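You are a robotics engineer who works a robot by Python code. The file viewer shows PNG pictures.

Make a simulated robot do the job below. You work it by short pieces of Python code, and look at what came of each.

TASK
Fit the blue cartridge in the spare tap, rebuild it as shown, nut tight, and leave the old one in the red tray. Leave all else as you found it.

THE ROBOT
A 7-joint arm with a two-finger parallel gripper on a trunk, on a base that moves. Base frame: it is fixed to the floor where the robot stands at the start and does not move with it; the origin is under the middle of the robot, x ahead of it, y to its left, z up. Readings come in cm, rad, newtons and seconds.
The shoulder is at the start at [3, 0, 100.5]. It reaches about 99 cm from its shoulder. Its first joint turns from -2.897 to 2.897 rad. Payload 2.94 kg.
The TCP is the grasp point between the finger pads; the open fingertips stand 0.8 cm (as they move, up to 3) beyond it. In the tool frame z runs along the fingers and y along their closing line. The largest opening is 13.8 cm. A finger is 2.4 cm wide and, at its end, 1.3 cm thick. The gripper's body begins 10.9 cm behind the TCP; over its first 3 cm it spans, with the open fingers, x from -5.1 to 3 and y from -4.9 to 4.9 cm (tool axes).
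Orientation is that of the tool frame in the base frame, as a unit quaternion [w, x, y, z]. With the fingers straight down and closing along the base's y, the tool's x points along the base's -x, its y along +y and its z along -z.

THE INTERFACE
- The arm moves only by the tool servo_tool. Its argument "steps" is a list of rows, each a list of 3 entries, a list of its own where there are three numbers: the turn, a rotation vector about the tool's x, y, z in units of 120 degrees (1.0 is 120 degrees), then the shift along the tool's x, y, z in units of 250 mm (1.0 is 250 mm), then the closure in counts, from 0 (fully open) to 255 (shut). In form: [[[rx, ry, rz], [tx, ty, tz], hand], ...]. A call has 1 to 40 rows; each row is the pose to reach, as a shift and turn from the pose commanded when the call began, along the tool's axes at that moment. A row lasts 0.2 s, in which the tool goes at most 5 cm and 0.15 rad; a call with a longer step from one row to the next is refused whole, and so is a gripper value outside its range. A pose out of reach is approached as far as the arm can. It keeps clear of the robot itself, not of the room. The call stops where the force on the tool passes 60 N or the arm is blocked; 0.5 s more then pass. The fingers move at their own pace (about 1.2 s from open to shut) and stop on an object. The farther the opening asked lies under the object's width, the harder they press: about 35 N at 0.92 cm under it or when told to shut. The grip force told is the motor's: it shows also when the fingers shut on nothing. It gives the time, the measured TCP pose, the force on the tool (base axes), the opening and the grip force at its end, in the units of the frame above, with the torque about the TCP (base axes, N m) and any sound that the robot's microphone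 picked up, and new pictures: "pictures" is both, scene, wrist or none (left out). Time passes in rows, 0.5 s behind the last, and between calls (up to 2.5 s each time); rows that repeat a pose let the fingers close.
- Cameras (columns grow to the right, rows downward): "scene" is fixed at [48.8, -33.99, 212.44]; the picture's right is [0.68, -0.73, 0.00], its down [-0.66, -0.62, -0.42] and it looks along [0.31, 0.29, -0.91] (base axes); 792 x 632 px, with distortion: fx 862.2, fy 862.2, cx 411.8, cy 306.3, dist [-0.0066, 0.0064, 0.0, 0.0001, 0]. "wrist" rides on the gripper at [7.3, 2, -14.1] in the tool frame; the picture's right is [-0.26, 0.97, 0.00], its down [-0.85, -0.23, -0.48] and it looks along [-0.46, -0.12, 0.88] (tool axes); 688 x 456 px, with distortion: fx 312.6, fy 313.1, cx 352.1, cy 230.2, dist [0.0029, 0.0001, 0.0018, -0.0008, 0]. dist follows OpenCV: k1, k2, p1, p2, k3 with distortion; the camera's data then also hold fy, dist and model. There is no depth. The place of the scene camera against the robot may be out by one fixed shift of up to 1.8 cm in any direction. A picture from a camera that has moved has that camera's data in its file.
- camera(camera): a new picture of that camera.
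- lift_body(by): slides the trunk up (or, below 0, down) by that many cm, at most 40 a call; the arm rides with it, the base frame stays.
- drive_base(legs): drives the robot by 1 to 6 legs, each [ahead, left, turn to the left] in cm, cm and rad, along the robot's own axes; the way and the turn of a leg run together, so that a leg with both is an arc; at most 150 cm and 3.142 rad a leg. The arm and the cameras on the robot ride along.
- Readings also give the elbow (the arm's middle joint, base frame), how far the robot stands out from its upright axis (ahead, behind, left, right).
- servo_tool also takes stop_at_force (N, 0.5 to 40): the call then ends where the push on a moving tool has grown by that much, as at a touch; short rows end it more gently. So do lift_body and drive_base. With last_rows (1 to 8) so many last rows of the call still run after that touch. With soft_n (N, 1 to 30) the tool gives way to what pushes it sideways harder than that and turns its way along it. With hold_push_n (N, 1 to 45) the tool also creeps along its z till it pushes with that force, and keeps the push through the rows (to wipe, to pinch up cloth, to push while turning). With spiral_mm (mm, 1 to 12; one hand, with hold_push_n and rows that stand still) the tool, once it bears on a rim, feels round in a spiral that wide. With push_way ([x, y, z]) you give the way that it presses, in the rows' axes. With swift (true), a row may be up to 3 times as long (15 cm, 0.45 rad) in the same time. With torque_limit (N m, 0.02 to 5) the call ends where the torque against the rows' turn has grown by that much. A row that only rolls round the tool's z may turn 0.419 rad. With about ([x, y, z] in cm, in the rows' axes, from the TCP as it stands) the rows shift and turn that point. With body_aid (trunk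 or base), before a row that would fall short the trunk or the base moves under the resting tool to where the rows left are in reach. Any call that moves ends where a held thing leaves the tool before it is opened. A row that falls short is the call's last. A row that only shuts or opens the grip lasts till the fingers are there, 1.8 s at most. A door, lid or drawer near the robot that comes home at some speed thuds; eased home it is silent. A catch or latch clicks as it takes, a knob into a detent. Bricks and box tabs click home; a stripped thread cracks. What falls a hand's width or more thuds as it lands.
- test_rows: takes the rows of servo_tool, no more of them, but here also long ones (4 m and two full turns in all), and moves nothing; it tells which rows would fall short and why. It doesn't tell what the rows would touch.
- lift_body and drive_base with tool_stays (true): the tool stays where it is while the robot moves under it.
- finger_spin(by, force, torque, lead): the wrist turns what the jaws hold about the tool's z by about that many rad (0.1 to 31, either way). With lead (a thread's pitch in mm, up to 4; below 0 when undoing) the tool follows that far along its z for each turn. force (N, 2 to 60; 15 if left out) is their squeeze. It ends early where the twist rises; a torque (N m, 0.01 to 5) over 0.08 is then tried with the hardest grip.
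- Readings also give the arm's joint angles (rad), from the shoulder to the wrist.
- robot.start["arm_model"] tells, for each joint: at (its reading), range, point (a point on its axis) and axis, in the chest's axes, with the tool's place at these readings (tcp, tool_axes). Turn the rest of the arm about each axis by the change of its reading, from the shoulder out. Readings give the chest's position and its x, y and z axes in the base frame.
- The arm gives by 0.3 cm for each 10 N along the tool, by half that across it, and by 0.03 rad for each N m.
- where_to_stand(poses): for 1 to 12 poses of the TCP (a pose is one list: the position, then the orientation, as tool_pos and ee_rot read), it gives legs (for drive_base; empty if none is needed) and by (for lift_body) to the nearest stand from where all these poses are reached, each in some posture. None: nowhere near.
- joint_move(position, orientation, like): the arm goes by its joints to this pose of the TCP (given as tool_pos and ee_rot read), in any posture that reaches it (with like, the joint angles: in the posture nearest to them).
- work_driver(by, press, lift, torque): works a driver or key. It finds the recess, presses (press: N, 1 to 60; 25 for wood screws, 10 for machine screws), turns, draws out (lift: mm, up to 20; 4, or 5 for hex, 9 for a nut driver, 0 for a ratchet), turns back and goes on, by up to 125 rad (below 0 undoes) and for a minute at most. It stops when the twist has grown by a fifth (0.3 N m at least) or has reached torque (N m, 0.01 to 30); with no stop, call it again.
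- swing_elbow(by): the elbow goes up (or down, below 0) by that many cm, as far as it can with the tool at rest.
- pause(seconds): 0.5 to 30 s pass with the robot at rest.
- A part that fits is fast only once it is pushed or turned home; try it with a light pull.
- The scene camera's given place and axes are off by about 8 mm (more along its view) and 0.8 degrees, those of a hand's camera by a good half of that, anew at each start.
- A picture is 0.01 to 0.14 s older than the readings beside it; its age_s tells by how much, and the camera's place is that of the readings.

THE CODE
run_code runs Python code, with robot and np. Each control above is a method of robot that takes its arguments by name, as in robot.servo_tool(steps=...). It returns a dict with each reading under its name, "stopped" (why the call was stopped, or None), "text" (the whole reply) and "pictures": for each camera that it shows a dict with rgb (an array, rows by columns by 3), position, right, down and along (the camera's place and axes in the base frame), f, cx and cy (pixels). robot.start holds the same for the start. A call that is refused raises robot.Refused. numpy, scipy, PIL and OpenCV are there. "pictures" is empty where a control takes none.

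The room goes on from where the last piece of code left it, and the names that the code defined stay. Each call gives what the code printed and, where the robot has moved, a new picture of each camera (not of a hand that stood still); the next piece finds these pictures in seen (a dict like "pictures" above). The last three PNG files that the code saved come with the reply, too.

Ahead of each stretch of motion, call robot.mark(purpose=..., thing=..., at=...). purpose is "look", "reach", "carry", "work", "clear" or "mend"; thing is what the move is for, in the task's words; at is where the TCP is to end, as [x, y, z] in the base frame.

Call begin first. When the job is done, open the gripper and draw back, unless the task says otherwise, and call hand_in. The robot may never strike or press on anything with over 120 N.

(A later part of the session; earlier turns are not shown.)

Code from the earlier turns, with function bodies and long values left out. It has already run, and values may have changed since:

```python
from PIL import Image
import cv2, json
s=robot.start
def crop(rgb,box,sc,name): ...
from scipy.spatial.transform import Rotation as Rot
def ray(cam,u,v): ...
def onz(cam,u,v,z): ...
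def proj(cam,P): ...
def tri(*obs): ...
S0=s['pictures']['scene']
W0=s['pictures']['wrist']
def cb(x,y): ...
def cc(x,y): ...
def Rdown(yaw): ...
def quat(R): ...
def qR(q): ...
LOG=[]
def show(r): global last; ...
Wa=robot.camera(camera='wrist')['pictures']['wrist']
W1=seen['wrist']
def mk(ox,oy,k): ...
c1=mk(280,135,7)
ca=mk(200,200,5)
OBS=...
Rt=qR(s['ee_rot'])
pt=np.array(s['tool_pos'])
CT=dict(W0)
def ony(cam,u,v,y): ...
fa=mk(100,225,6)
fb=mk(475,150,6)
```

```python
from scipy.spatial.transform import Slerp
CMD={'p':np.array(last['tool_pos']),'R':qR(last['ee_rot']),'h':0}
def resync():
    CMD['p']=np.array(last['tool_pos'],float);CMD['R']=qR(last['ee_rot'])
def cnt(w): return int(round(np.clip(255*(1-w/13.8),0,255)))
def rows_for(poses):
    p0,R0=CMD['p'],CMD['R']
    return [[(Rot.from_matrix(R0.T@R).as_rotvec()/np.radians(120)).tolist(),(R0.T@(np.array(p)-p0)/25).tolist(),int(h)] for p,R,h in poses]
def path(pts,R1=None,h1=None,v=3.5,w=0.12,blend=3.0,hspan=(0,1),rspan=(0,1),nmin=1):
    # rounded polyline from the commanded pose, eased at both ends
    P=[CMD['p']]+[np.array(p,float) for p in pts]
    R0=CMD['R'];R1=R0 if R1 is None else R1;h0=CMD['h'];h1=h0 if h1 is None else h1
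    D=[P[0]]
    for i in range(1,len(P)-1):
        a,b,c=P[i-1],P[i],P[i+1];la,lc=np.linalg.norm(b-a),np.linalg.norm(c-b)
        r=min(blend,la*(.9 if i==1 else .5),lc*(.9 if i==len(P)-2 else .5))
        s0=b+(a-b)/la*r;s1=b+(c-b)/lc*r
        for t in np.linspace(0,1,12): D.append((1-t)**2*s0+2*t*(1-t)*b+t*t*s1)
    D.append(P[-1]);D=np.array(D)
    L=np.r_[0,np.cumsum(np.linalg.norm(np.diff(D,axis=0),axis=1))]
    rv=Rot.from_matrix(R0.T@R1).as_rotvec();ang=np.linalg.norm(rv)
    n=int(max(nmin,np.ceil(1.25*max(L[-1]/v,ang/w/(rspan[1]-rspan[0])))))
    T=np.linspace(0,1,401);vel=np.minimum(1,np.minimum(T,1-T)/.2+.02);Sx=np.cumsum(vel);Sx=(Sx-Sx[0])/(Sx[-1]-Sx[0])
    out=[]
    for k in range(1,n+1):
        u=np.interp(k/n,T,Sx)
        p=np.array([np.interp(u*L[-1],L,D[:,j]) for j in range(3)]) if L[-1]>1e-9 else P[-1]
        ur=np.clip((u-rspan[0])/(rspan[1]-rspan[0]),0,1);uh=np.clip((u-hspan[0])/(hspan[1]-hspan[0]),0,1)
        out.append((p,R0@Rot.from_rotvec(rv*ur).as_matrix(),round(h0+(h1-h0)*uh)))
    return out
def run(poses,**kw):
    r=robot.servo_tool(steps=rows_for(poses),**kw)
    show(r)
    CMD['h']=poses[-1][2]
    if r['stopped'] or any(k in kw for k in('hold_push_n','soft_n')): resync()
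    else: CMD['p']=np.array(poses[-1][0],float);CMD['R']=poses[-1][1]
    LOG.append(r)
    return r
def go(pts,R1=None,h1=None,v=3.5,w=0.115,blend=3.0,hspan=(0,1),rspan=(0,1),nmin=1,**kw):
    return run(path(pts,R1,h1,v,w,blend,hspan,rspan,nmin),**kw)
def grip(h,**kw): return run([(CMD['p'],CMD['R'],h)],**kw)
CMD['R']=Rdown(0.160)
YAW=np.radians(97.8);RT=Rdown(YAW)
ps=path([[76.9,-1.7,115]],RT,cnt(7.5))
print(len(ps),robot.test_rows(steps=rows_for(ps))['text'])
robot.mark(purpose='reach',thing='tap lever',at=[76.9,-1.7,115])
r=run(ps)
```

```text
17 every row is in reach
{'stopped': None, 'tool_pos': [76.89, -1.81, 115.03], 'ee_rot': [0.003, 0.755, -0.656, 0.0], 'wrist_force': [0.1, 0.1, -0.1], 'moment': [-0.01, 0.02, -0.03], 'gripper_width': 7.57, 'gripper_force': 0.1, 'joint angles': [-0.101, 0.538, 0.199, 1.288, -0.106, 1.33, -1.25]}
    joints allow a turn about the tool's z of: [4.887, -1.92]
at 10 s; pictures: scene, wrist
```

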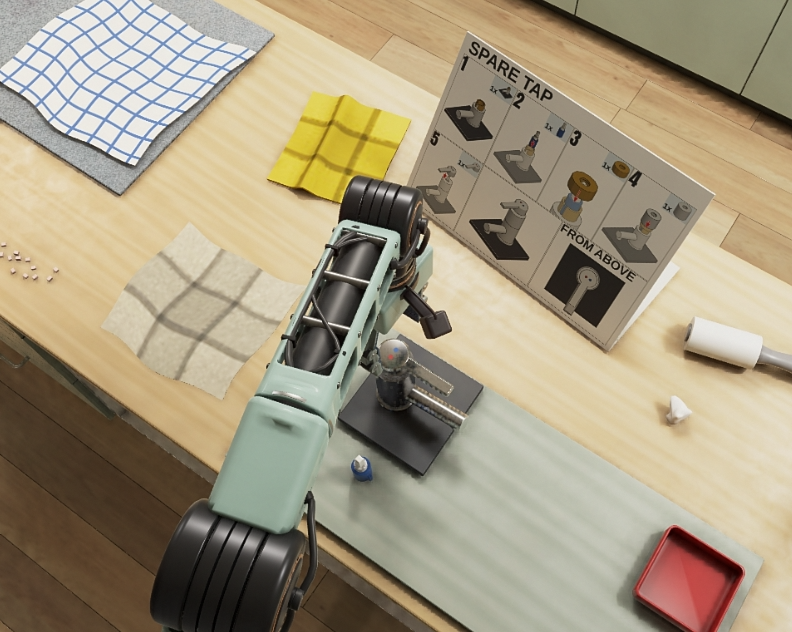

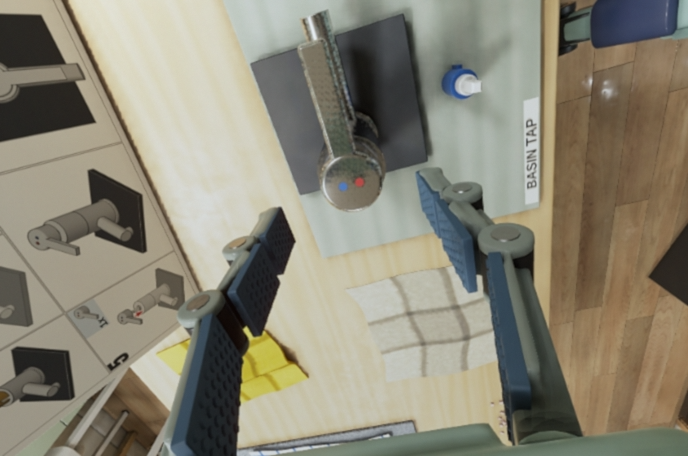

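```python
W2=seen['wrist'];r2=last
crop(W2['rgb'],(240,0,440,220),5,'a.png')
crop(W2['rgb'],(430,55,495,110),16,'b.png')
crop(W2['rgb'],(210,160,500,345),4.5,'c.png')
for W,r_ in((W2,r2),):
    Rt=qR(r_['ee_rot']);pt=np.array(r_['tool_pos'])
    print(Rt.T@(W['position']-pt))
Wx=robot.camera(camera='wrist');print(Wx.keys(),Wx['pictures']['wrist']['position'],W2['position'])
```

```text
[  7.43   2.   -14.07]
dict_keys(['stopped', 'text', 'taken', 'pictures']) [ 76.    -9.38 129.14] [ 76.    -9.38 129.14]
at 10 s; pictures: a.png, b.png, c.png
```

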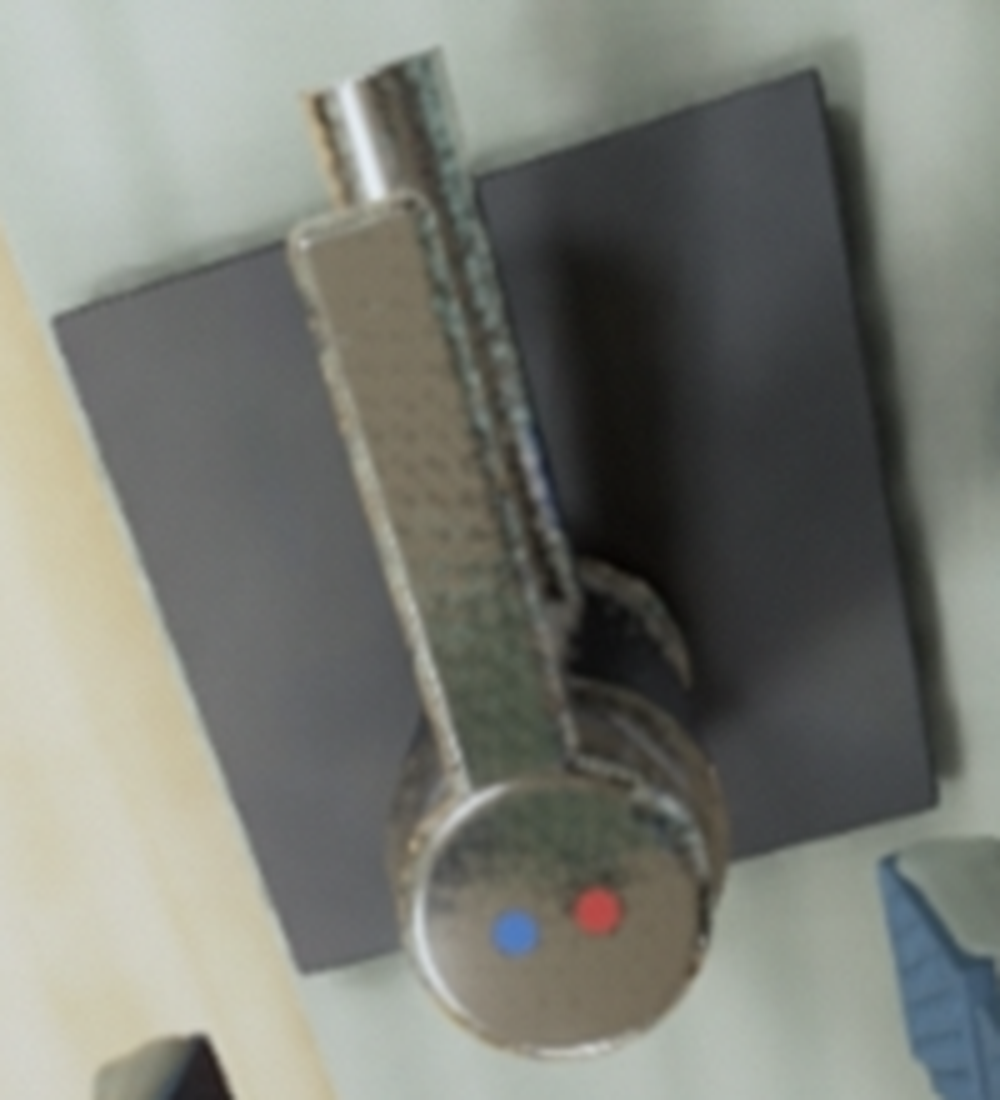

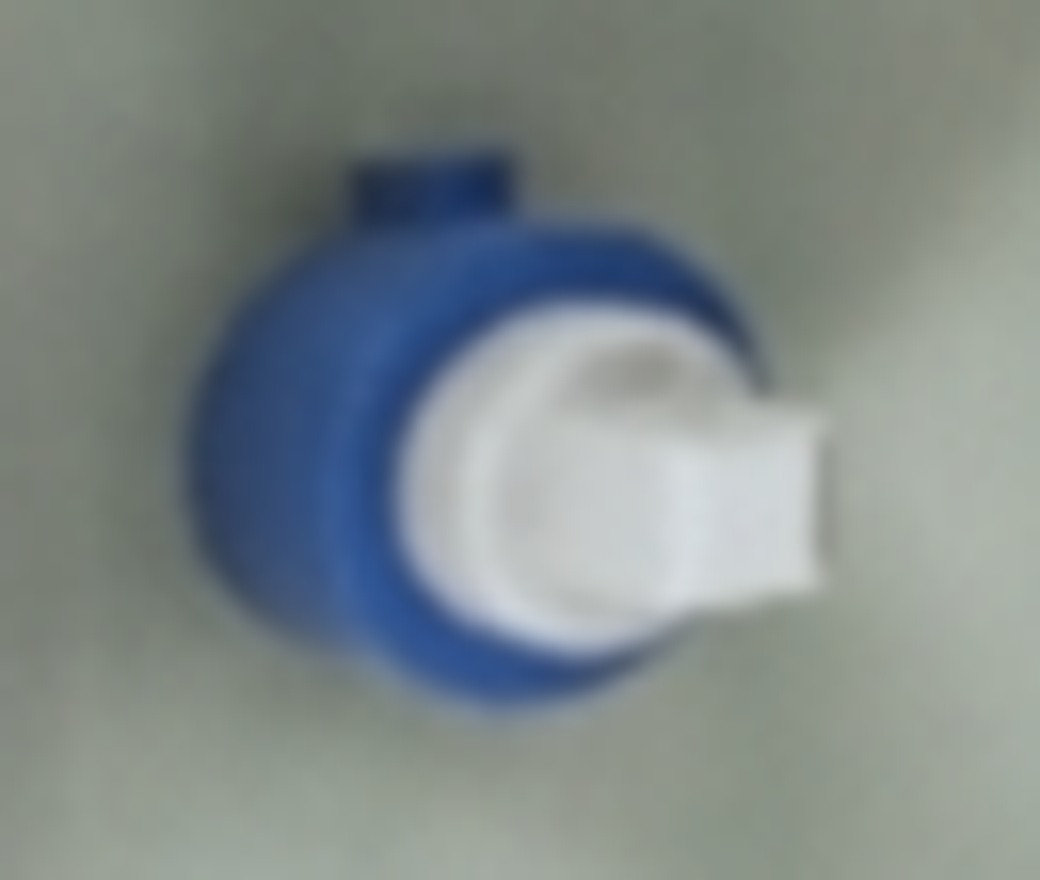

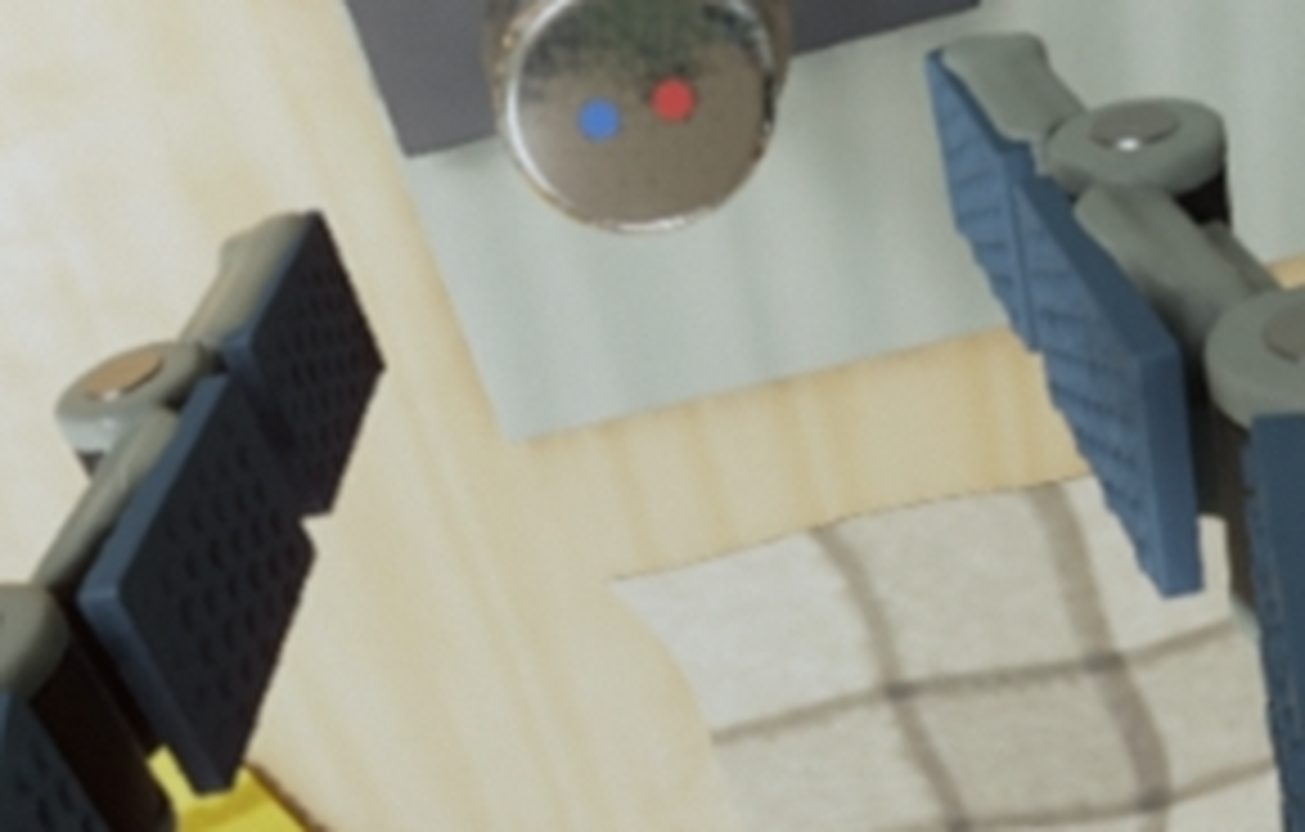

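```python
from scipy.optimize import least_squares
c2=mk(240,0,5);c2b=mk(430,55,16);c2c=mk(210,160,4.5)
OBS['plL'].append((W2,*c2(938,803)));OBS['plB'].append((W2,*c2(816,68)));OBS['plT'].append((W2,*c2(303,974)))
OBS['plR']=[(S0,*cb(982,397)),(W2,*c2(52,321))]
OBS['red'].append((W2,*c2(598,910)));OBS['blue'].append((W2,*c2(516,933)))
OBS['stem'].append((W2,*c2b(750,508)))
OBS['matB']=[(S0,346,301),(Wa,*ca(978,537)),(W2,*c2c(510,442))]
OBS.pop('levend')
def corr(cam,x):
    B=np.stack([cam['right'],cam['down'],cam['along']],1)
    U,_,Vt=np.linalg.svd(B);B=U@Vt
    c=dict(cam);c['position']=cam['position']+B@x[3:6]
    B=B@Rot.from_rotvec(x[:3]).as_matrix();c['right'],c['down'],c['along']=B.T
    return c
# pad corners: (pixel, sign x, sign y, name of z, half opening)
PADS=[]
for p,sx,zn in [((712,78),1,0),((824,282),-1,0),((678,528),-1,1),((522,302),1,1),((482,362),1,2),((636,598),-1,2),((395,1016),-1,3),((163,765),1,3)]: PADS.append((fa(*p),sx,-1,zn,0))
for p,sx,zn in [((88,118),1,0),((104,374),-1,0),((306,564),-1,1),((310,265),1,1),((365,305),1,2),((364,625),-1,2),((728,984),-1,3),((778,610),1,3)]: PADS.append((fb(*p),sx,1,zn,0))
for p,sx,sy,zn in [((322,214),1,-1,0),((386,368),-1,-1,0),((330,510),-1,-1,1),((316,548),-1,-1,2),((232,788),-1,-1,3),((116,592),1,-1,3),((926,60),1,1,0),((1166,596),-1,1,3),((1143,360),1,1,3)]: PADS.append((c2c(*p),sx,sy,zn,1))
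def solve(usepads=True):
    names=list(OBS);cams=[]
    for o in OBS.values():
        for c,_,_ in o:
            if c is not S0 and not any(c is d for d in cams): cams.append(c)
    def res(x,parts=False):
        xw,xs=x[:6],x[6:12];pd=x[12:20];xc=x[20:20+6*len(cams)].reshape(-1,6);P=x[20+6*len(cams):].reshape(-1,3)
        cc_={id(c):corr(corr(c,xw),xc[i]) for i,c in enumerate(cams)};cc_[id(S0)]=corr(S0,xs)
        r1=[];r2=[]
        for n,p in zip(names,P):
            for c,u,v in OBS[n]: r1+=list((proj(cc_[id(c)],p)[0]-(u,v))/.35)
        ct=corr(CT,xw)
        for (u,v),sx,sy,zn,k in PADS:
            r2+=list((proj(ct,[sx*pd[0],sy*([6.9,3.785][k]+pd[7]),pd[1+zn]+k*pd[5]])[0]-(u,v))/(.7 if usepads else 1e3))
        if parts: return np.array(r1)*.35,np.array(r2)*.7
        return np.r_[r1,r2,xw[:3]/.006,xw[3:]/.35,xs[:3]/.012,xs[3:]/1.3,(xc[:,:3]/.001).ravel(),(xc[:,3:]/.04).ravel(),pd[6],pd[7]/.05,(pd[:6]-[1.1,.5,-3,-3.5,-7,1.7])/5]
    x0=np.r_[np.zeros(12),1.1,.5,-3,-3.5,-7,1.7,0,0,np.zeros(6*len(cams)),np.concatenate([tri(*OBS[n])[0] for n in names])]
    o=least_squares(res,x0);x=o.x
    sd=np.sqrt(np.diag(np.linalg.inv(o.jac.T@o.jac)))
    print('wrist',np.degrees(x[:3]),x[3:6],'sd',np.degrees(sd[:3]),sd[3:6]);print('scene',np.degrees(x[6:9]),x[9:12]);print('pads',x[12:20])
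    a,b=res(x,True);print('rms',a.std(),b.std())
    PT=dict(zip(names,x[20+6*len(cams):].reshape(-1,3)))
    for n,sdd in zip(names,sd[20+6*len(cams):].reshape(-1,3)): print(n,PT[n],sdd)
    return x[:6],x[6:12],PT
solve(False)
XW,XS,PT=solve(True)
```

```text
wrist [-0.25 -0.    0.21] [-0.08  0.1   0.04] sd [0.12 0.14 0.16] [0.12 0.19 0.3 ]
scene [ 0.58 -0.7   1.02] [-0.3   0.06  0.19]
pads [ 1.11  0.49 -3.01 -3.52 -7.03  1.7   0.    0.  ]
rms 0.25938458907637724 0.00407163534345177
plL [68.62  2.08 92.96] [0.08 0.08 0.38]
plB [ 70.68 -12.62  93.11] [0.11 0.11 0.38]
plT [84.24  4.27 92.99] [0.09 0.09 0.39]
stem [65.4  -5.86 99.04] [0.09 0.09 0.36]
red [ 76.5   -1.9  108.39] [0.09 0.08 0.36]
blue [ 77.67  -1.74 108.47] [0.09 0.08 0.36]
plR [ 86.47 -10.37  92.54] [0.16 0.12 0.51]
matB [83.27 14.7  91.65] [0.09 0.1  0.4 ]
wrist [ 0.16 -0.04  0.09] [-0.06  0.17  0.13] sd [0.08 0.07 0.05] [0.02 0.16 0.3 ]
scene [ 0.34 -0.52  0.87] [-0.69 -0.34 -0.28]
pads [ 1.13  0.31 -3.03 -3.74 -7.14  1.95 -0.    0.21]
rms 0.29785708157321256 1.2222149573626269
plL [68.54  2.05 92.54] [0.05 0.06 0.36]
plB [ 70.63 -12.75  92.67] [0.05 0.07 0.36]
plT [84.28  4.3  92.45] [0.07 0.06 0.37]
stem [65.32 -5.91 98.71] [0.05 0.05 0.35]
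red [ 76.48  -1.86 108.1 ] [0.05 0.05 0.35]
blue [ 77.66  -1.7  108.17] [0.05 0.05 0.35]
plR [ 86.54 -10.48  92.19] [0.12 0.08 0.5 ]
matB [83.27 14.76 91.12] [0.08 0.09 0.38]
at 10 s; pictures: none, as the robot has not moved
```

```python
from PIL import ImageDraw
def W(c): return corr(c,XW)
SC=corr(S0,XS)
def circ(c,z,r,n=72):
    a=np.linspace(0,2*np.pi,n+1);return np.stack([c[0]+r*np.cos(a),c[1]+r*np.sin(a),np.full(n+1,z)],1)
def over(cam,box,k,curves,name=None,gain=1.0):
    im=Image.fromarray(np.clip(cam['rgb']*float(gain),0,255).astype(np.uint8)).crop(box);im=im.resize((int(im.width*k),int(im.height*k)),Image.BICUBIC);d=ImageDraw.Draw(im)
    cols=['red','lime','cyan','yellow','magenta','orange','white','blue']
    for i,C in enumerate(curves):
        uv=(proj(cam,C)+.5-box[:2])*k
        for p in uv: d.ellipse([p[0]-1.2,p[1]-1.2,p[0]+1.2,p[1]+1.2],fill=cols[i%8])
    if name: im.save(name)
    return im
def side(ims,name):
    o=Image.new('RGB',(sum(i.width for i in ims),max(i.height for i in ims)));x=0
    for i in ims: o.paste(i,(x,0));x+=i.width
    o.save(name)
AX=np.array([77.07,-1.79])
cv=[circ(AX,108.1,2.1),circ(AX,105.3,2.1),circ(AX,104.8,2.7),circ(AX,100.5,2.7),circ(AX,92.8,2.9)]
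side([over(W(Wa),(285,285,340,385),10,cv),over(W(W1),(335,190,390,280),11,cv)],'a.png')
side([over(W(W2),(305,100,400,220),8,cv),over(SC,(365,330,425,420),10,cv)],'b.png')
side([over(W(Wa),(285,285,340,385),10,[]),over(W(W0),(275,360,335,456),10,[])],'c.png')
```

```text
at 10 s; pictures: a.png, b.png, c.png
```

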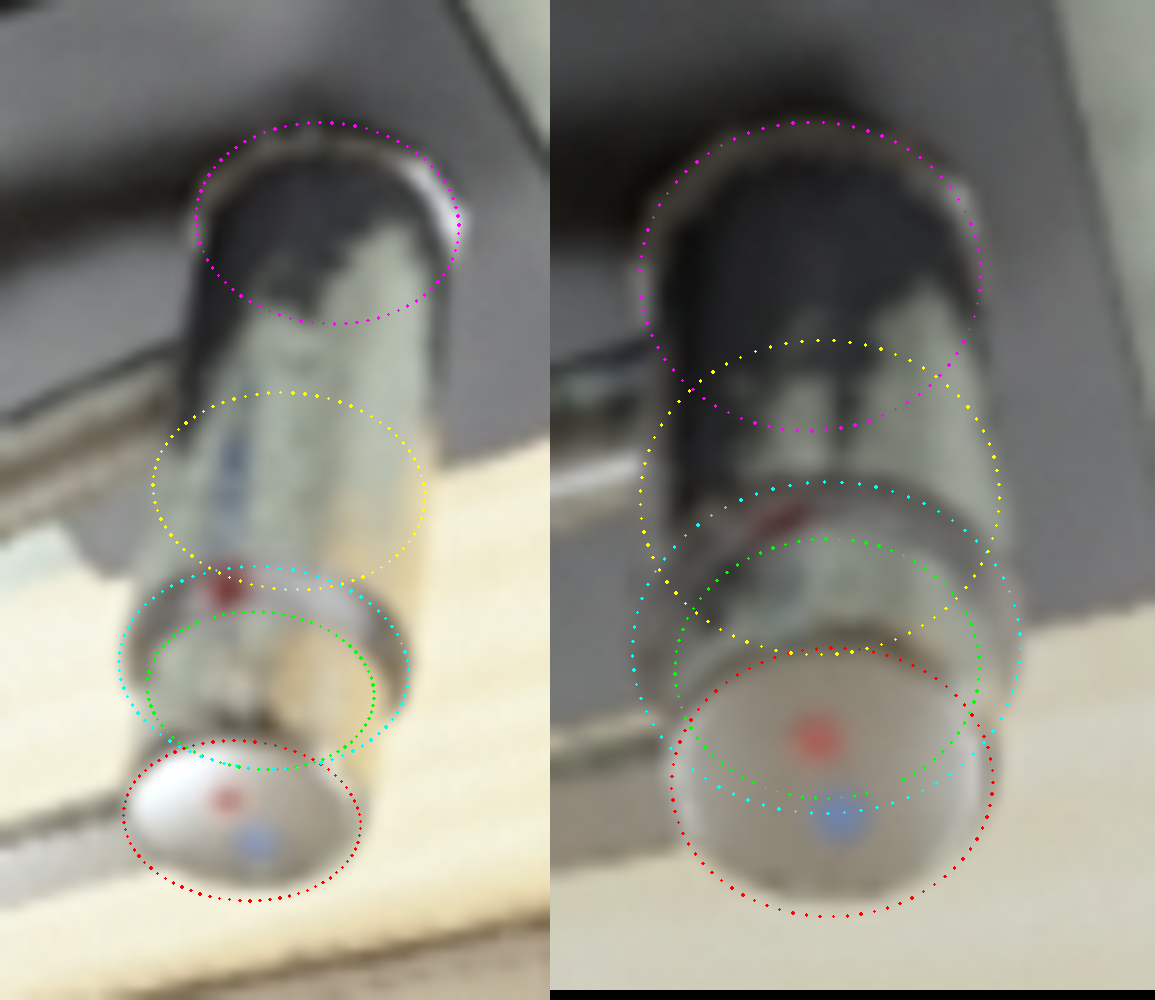

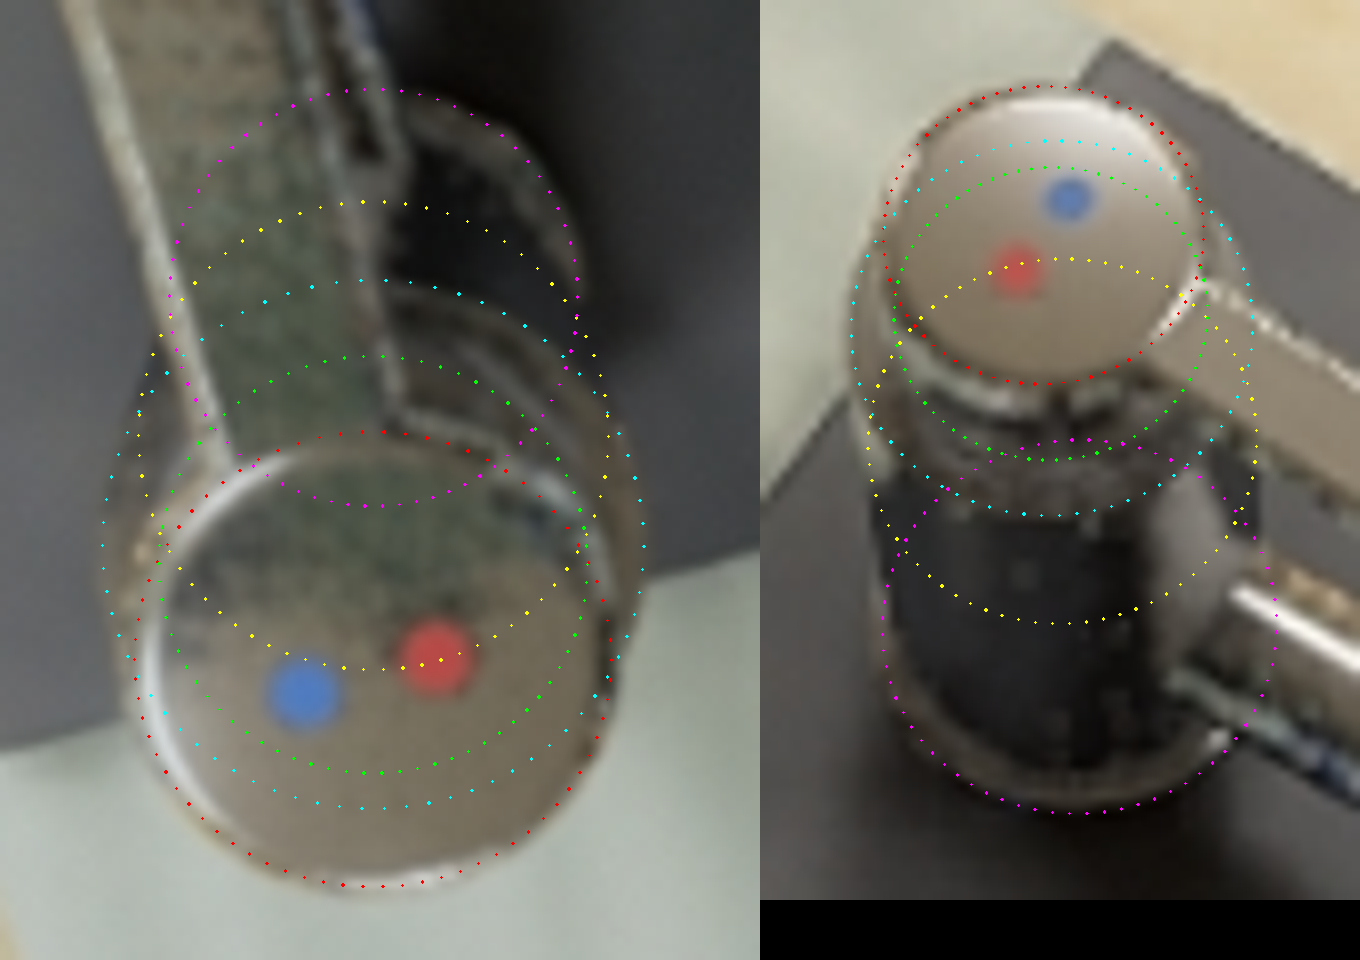

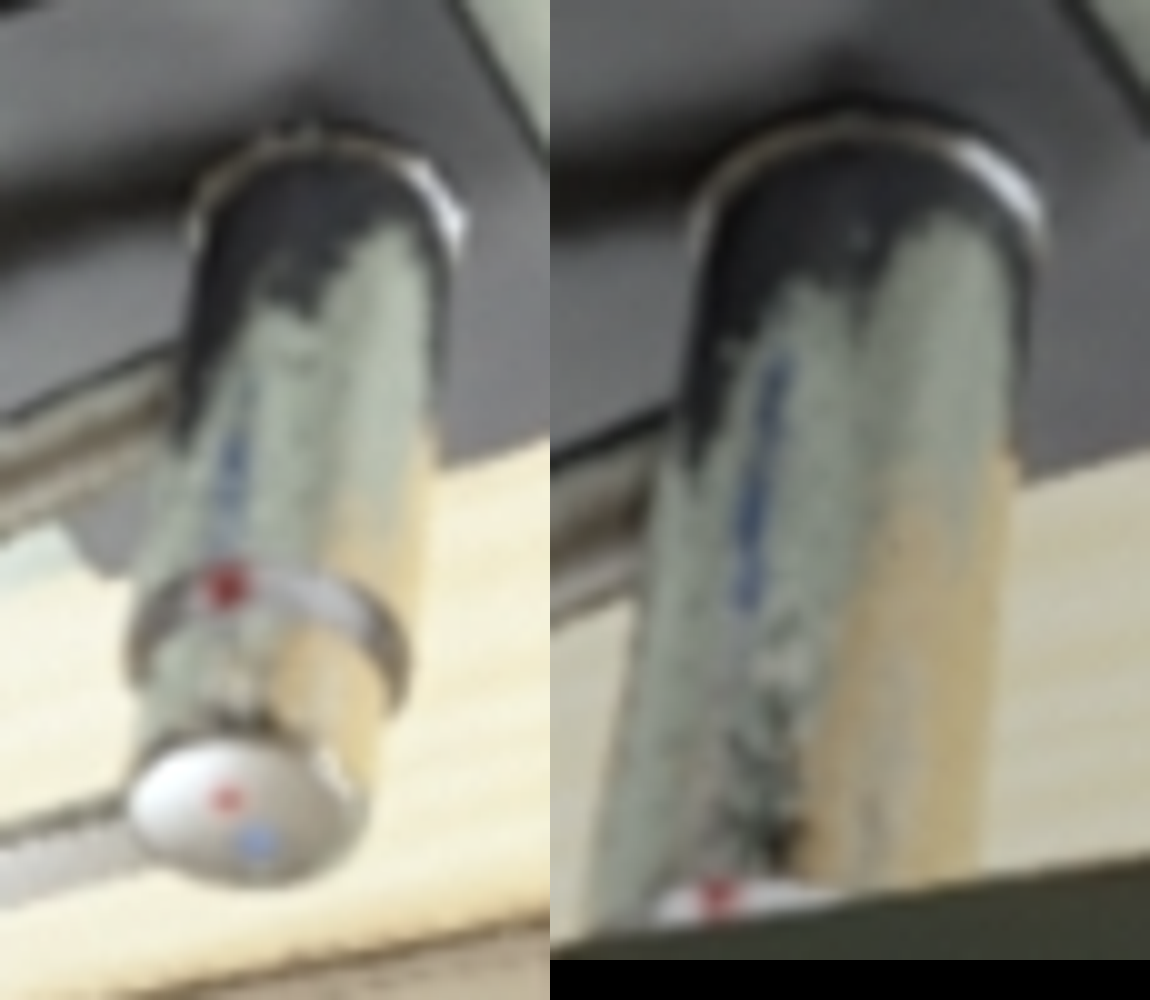

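```python
def camR(c):
    B=np.stack([c['right'],c['down'],c['along']],1);U,_,Vt=np.linalg.svd(B);return U@Vt
def toolpose(c):
    R=camR(c)@camR(CT).T;return c['position']-R@CT['position'],R
def err(c=None):
    c=c or robot.camera(camera='wrist')['pictures']['wrist']
    p,R=toolpose(c);print('cam-tool',p,'cmd',CMD['p'],'rot err deg (base)',np.degrees(Rot.from_matrix(R@CMD['R'].T).as_rotvec()))
    return p,R
for c in (W0,Wa,W1,W2):
    p,R=toolpose(c);print(p,np.round(quat(R),4).tolist())
err(W2)
print(np.degrees(Rot.from_matrix(qR(r2['ee_rot'])@CMD['R'].T).as_rotvec()))
```

```text
[ 40.12  16.28 113.45] [0.0, -0.001, 1.0, 0.0]
[ 40.14  16.26 131.52] [0.0004, -0.0007, 1.0, -0.0005]
[ 59.18  -1.05 131.52] [0.0003, -0.0794, 0.9968, 0.0007]
[ 76.98  -1.94 114.97] [0.0018, 0.7542, -0.6566, 0.0003]
cam-tool [ 76.98  -1.94 114.97] cmd [ 76.9  -1.7 115. ] rot err deg (base) [-0.18  0.11  0.11]
[-0.26  0.23  0.23]
at 10 s; pictures: none, as the robot has not moved
```

```python
CMD['p']=np.array([76.95,-1.92,115.0])
robot.mark(purpose='reach',thing='tap lever',at=[77.07,-1.79,108.2])
r=go([[*AX,108.2]],h1=cnt(5.8),v=2.5,pictures='wrist')
W3=r['pictures']['wrist'];err(W3)
ct=corr(CT,XW)
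def padc(w,zt): return np.array([[x,sy*w/2,z] for sy in(-1,1) for x in(-1.13,1.13) for z in np.linspace(zt-3.3,zt,12)]+[[x,sy*w/2,zt] for sy in(-1,1) for x in np.linspace(-1.13,1.13,10)])
def t2w(c,P):
    p,R=toolpose(c);return p+np.atleast_2d(P)@R.T
over(W(W3),(240,120,480,320),5,cv[:3]+[t2w(W3,padc(r['gripper_width']+.3,2.45))],'a.png')
```

```text
{'stopped': None, 'tool_pos': [77.07, -1.62, 108.26], 'ee_rot': [0.0, 0.755, -0.656, 0.0], 'wrist_force': [-0.1, 0.2, -0.5], 'moment': [-0.02, 0.02, -0.01], 'gripper_width': 5.75, 'gripper_force': 0.0, 'joint angles': [-0.099, 0.588, 0.195, 1.403, -0.119, 1.161, -1.239]}
    joints allow a turn about the tool's z of: [4.887, -2.269]
cam-tool [ 77.29  -1.71 108.24] cmd [ 77.07  -1.79 108.2 ] rot err deg (base) [0.01 0.01 0.15]
at 11 s; pictures: scene, wrist, a.png
```

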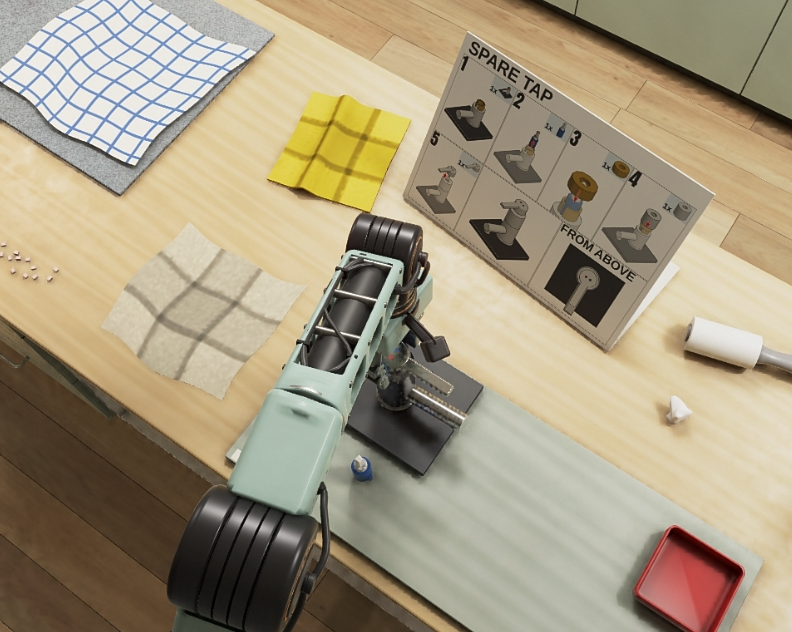

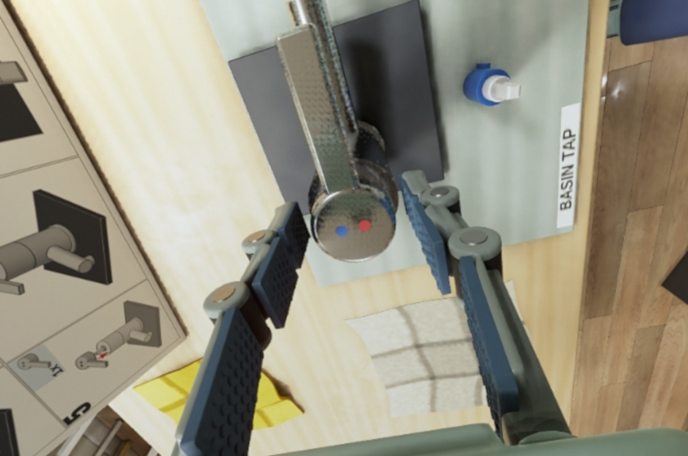

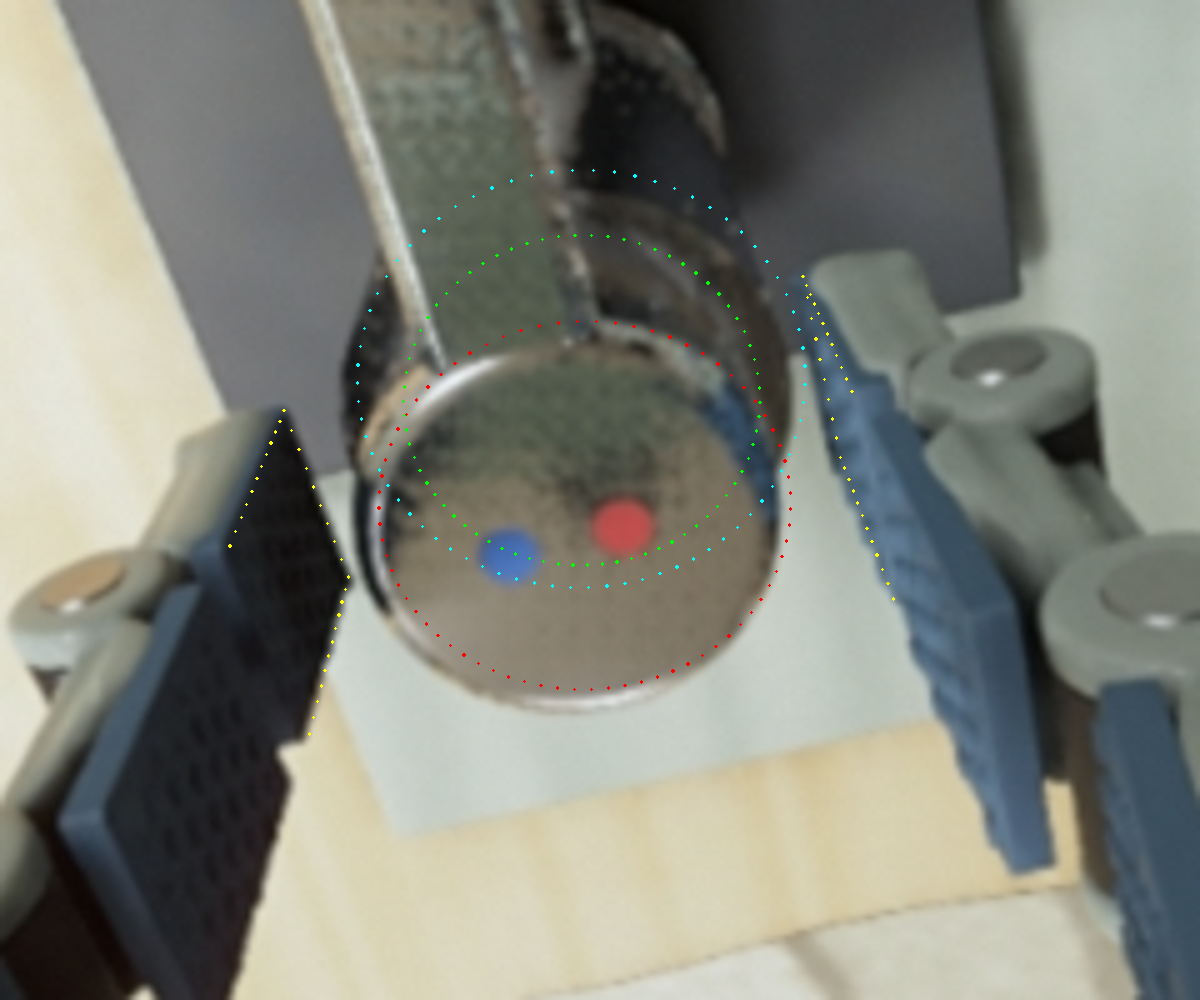

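```python
def dots(c):
    a=c['rgb'].astype(float);out=[]
    for m in (a[...,0]-(a[...,1]+a[...,2])/2-35, a[...,2]-a[...,0]-20):
        m=np.clip(m,0,None);sub=np.zeros_like(m);sub[170:260,320:385]=m[170:260,320:385]
        v,u=np.unravel_index(np.argmax(cv2.GaussianBlur(sub,(0,0),3)),m.shape)
        yy,xx=np.mgrid[v-9:v+10,u-9:u+10];w=np.minimum(m[v-9:v+10,u-9:u+10],40)*((yy-v)**2+(xx-u)**2<81)
        out.append(((w*xx).sum()/w.sum(),(w*yy).sum()/w.sum()))
    return np.array(out)
d3=dots(W3);d2=dots(W2);print(d3,d2)
for z in (-.3,0,.1,.3):
    a=np.array([onz(ct,*p,z) for p in d3]);b=np.array([onz(ct,*p,z+6.8) for p in d2]);print(z,a.mean(0),np.linalg.norm(a[0]-a[1]),b.mean(0),np.linalg.norm(b[0]-b[1]))
crop(W3['rgb'],(220,0,450,230),5,'a.png')
crop(W3['rgb'],(455,55,530,115),14,'b.png')
```

```text
[[364.18 225.18]
 [341.46 230.83]] [[359.07 181.85]
 [342.59 186.16]]
-0.3 [ 0.03  0.02 -0.3 ] 1.178658665160087 [-0.08 -0.13  6.5 ] 1.1868575589990042
0 [-0.12 -0.02  0.  ] 1.2042650160803139 [-0.18 -0.16  6.8 ] 1.2041343606517916
0.1 [-0.17 -0.03  0.1 ] 1.2128004663870562 [-0.22 -0.17  6.9 ] 1.2098932945360539
0.3 [-0.27 -0.06  0.3 ] 1.2298713670005412 [-0.29 -0.19  7.1 ] 1.2214111623045791
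at 11 s; pictures: a.png, b.png
```

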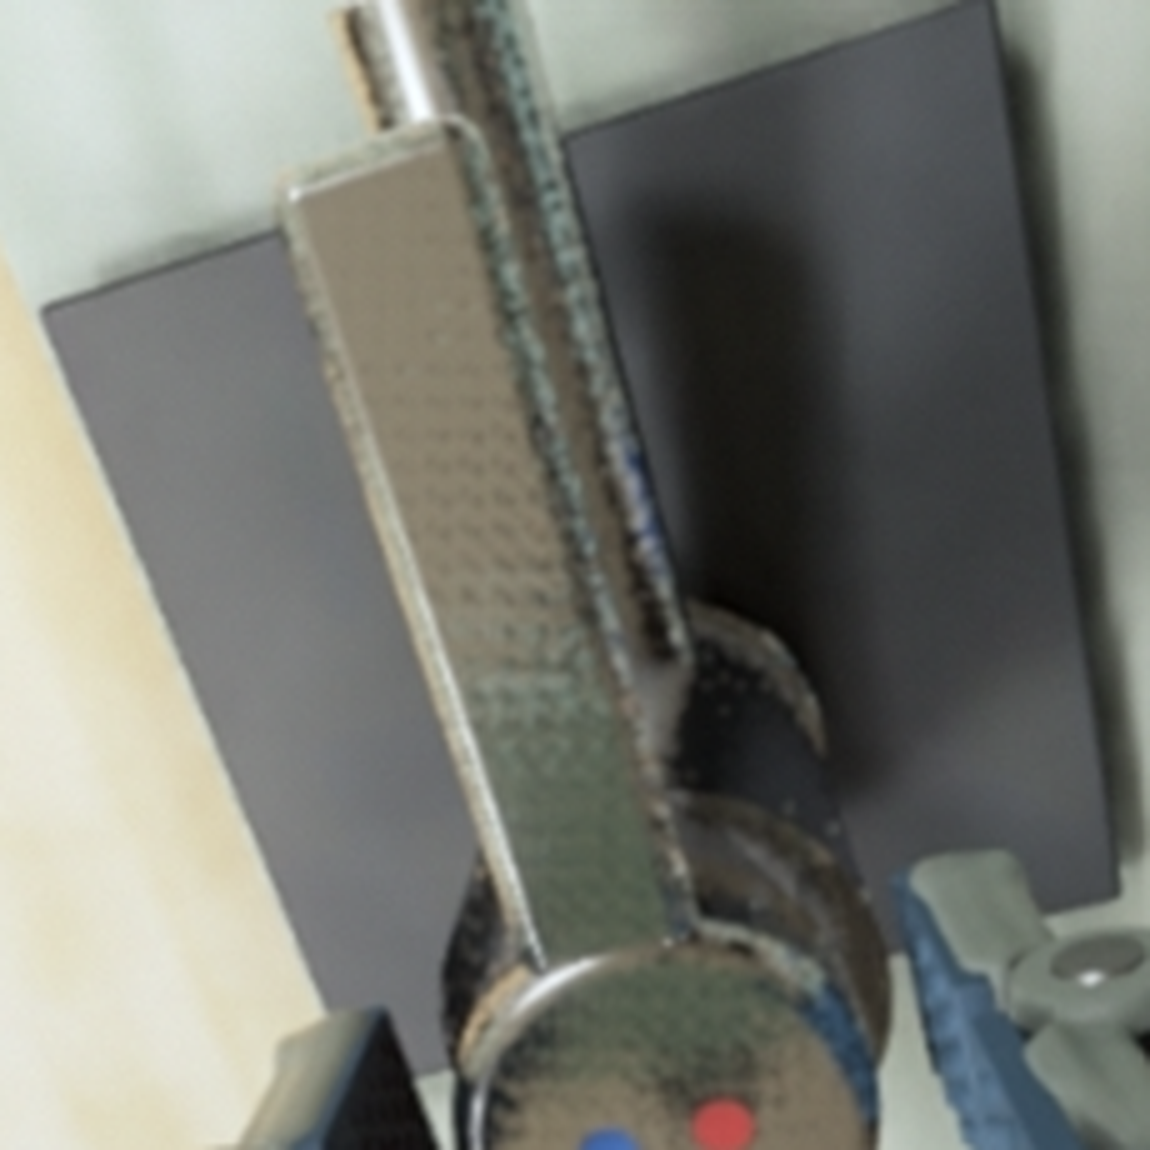

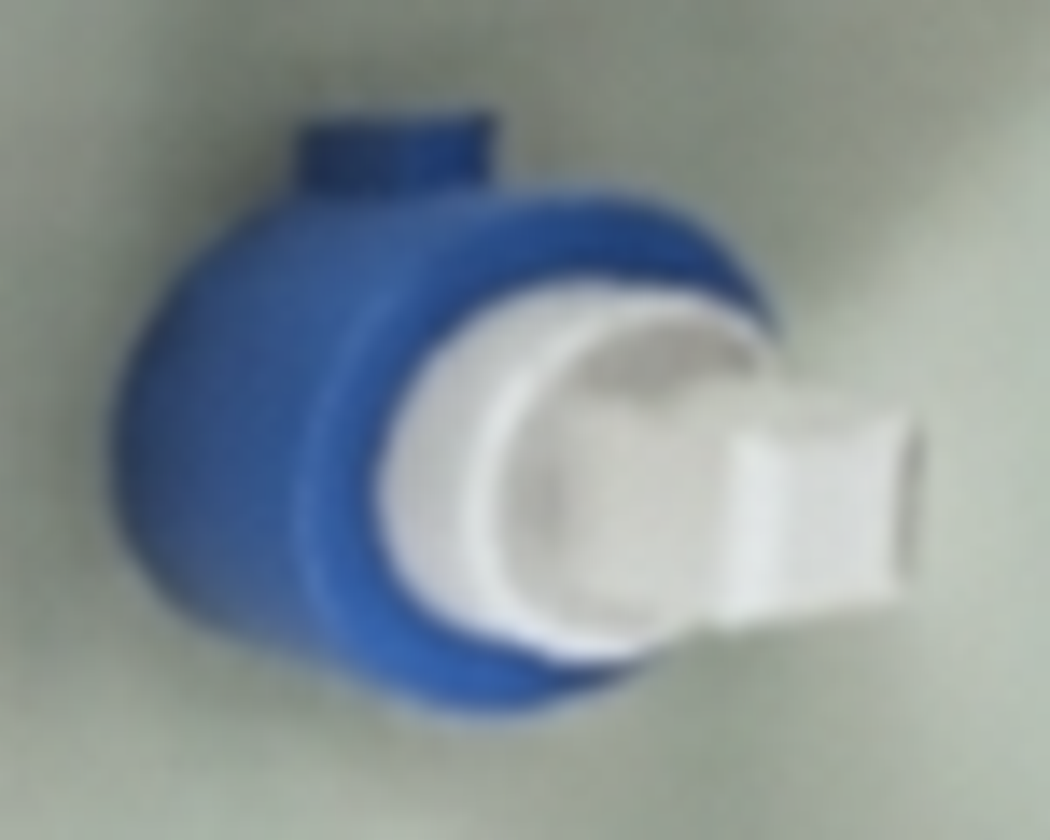

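```python
AX=np.array([77.07,-1.79])
robot.mark(purpose='work',thing='tap lever',at=[77.07,-1.79,112.2])
r=grip(cnt(3.0),pictures='wrist');W4=r['pictures']['wrist'];print(dots(W4))
r=go([[*AX,112.2]],v=0.6,stop_at_force=30,pictures='wrist')
print(dots(r['pictures']['wrist']))
```

```text
{'stopped': None, 'tool_pos': [77.07, -1.63, 108.27], 'ee_rot': [0.0, 0.755, -0.656, 0.0], 'wrist_force': [0.1, 0.4, 0.0], 'moment': [-0.01, -0.01, -0.03], 'gripper_width': 4.49, 'gripper_force': 34.7, 'joint angles': [-0.099, 0.588, 0.195, 1.405, -0.119, 1.161, -1.239]}
    mean force: [-0.17, -0.09, 0.05] | joints allow a turn about the tool's z of: [4.887, -2.269]
[[364.21 225.14]
 [341.5  230.73]]
{'stopped': None, 'tool_pos': [76.99, -1.62, 112.26], 'ee_rot': [0.0, 0.755, -0.656, 0.0], 'wrist_force': [-0.1, -0.7, -0.5], 'moment': [0.0, -0.02, -0.01], 'gripper_width': 4.49, 'gripper_force': 34.5, 'joint angles': [-0.099, 0.555, 0.202, 1.34, -0.112, 1.257, -1.243]}
    joints allow a turn about the tool's z of: [4.887, -1.92]
[[364.2  225.16]
 [341.51 230.72]]
at 14 s; pictures: scene, wrist
```

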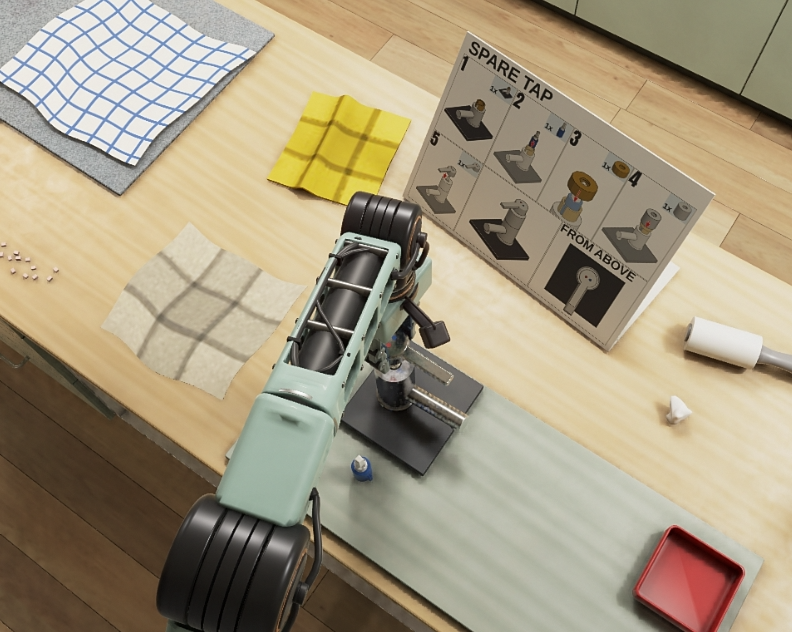

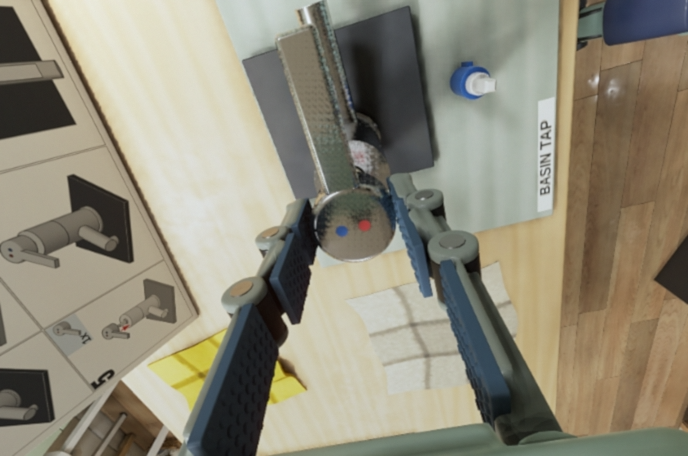

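```python
U=np.array([np.cos(YAW-np.pi/2),np.sin(YAW-np.pi/2)]);V=np.array([U[1],-U[0]])
def at(u,v,z): return np.array([*(AX+u*U+v*V),z])
PL=at(-12,27,0)[:2];print(PL)
robot.mark(purpose='carry',thing='tap lever',at=[*PL,94.2])
r=go([at(-3,7,113),[*PL,106],[*PL,95.6]],blend=7,pictures='wrist')
W5=r['pictures']['wrist']
r=go([[*PL,93.2]],v=.3,stop_at_force=3,pictures='wrist')
print(dots(r['pictures']['wrist']))
```

```text
[ 68.85 -30.17]
{'stopped': 'stopped in row 8: the held thing left the tool; the commanded pose is now the measured one', 'tool_pos': [72.57, -16.93, 110.39], 'ee_rot': [0.0, 0.755, -0.656, 0.001], 'wrist_force': [0.4, -0.2, -0.4], 'moment': [-0.03, 0.0, 0.01], 'gripper_width': 2.97, 'gripper_force': 0.0, 'joint angles': [0.168, 0.339, 0.162, 1.726, -0.059, 1.079, -1.536]}
    joints allow a turn about the tool's z of: [5.411, -1.571] | heard: thud | stopped in row 8: the held thing left the tool; the commanded pose is now the measured one
Traceback (most recent call last):
  File "code17", line 8, in <module>
    r=go([[*PL,93.2]],v=.3,stop_at_force=3,pictures='wrist')
  File "code9", line 41, in go
    return run(path(pts,R1,h1,v,w,blend,hspan,rspan,nmin),**kw)
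  File "code9", line 33, in run
    r=robot.servo_tool(steps=rows_for(poses),**kw)
Refused: the rows must be a list of 1 to 40 entries
at 16 s; pictures: scene, wrist
```

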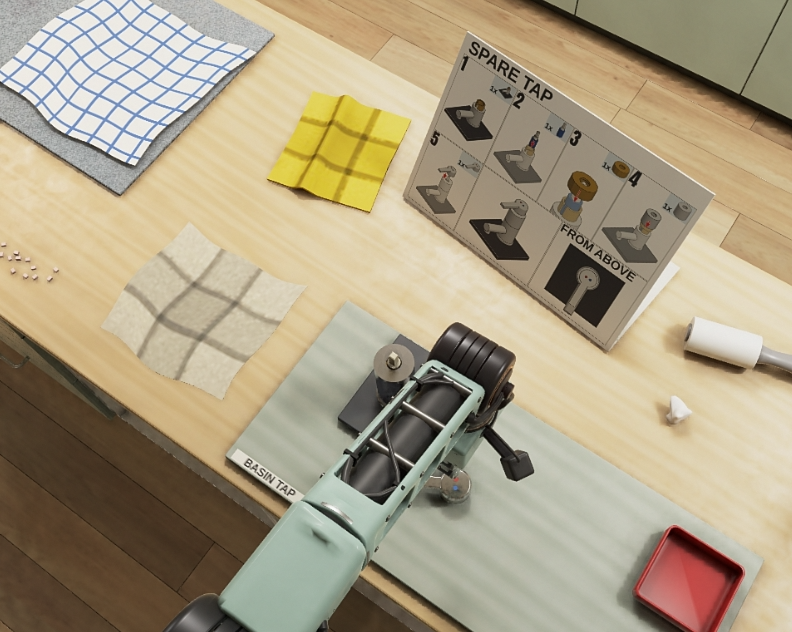

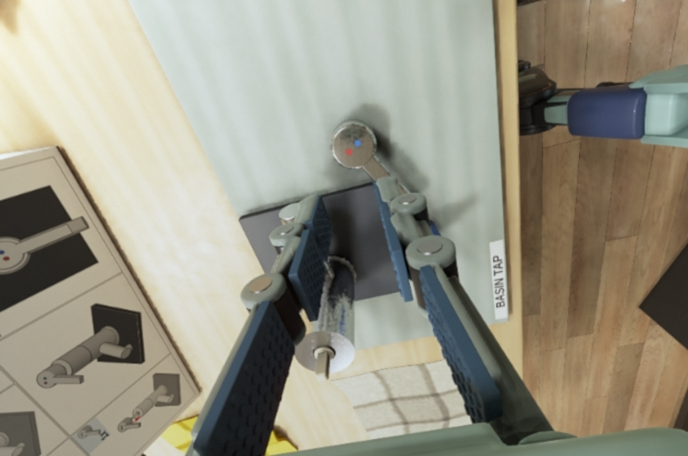

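```python
W5=seen['wrist'];S5=seen['scene']
print(LOG[-1]['text'])
crop(W5['rgb'],(300,100,480,260),6.5,'a.png')
crop(S5['rgb'],(330,325,500,520),6,'b.png')
crop(W5['rgb'],(280,240,380,390),7,'c.png')
print(proj(W(W5),[PT['stem'],[65.32,-5.91,91.2]]))
```

```text
clock: 15.8
tool_pos: [72.57, -16.93, 110.39]
ee_rot: [0.0, 0.755, -0.656, 0.001]
wrist_force: [0.4, -0.2, -0.4]
moment: [-0.03, 0.0, 0.01]
gripper_width: 2.97
gripper_force: 0.0
joint angles: [0.168, 0.339, 0.162, 1.726, -0.059, 1.079, -1.536]
elbow: [40.51, -22.45, 151.15]
joints allow a turn about the tool's z of: [5.411, -1.571]
trunk travel left (down, up): [-40.2, 5.2]
robot x, y, heading: [22.35, -23.49, 0.159]
stands out: [55.4, 28.3, 28.3, 28.3]
chest position: [22.3, -23.33, 118.13]
chest axes: [[0.9871, 0.16, -0.0003], [-0.16, 0.9871, -0.0006], [0.0002, 0.0006, 1.0]]
heard: thud
stopped in row 8: the held thing left the tool; the commanded pose is now the measured one
[[439.09 263.41]
 [423.82 227.85]]
at 16 s; pictures: a.png, b.png, c.png
```

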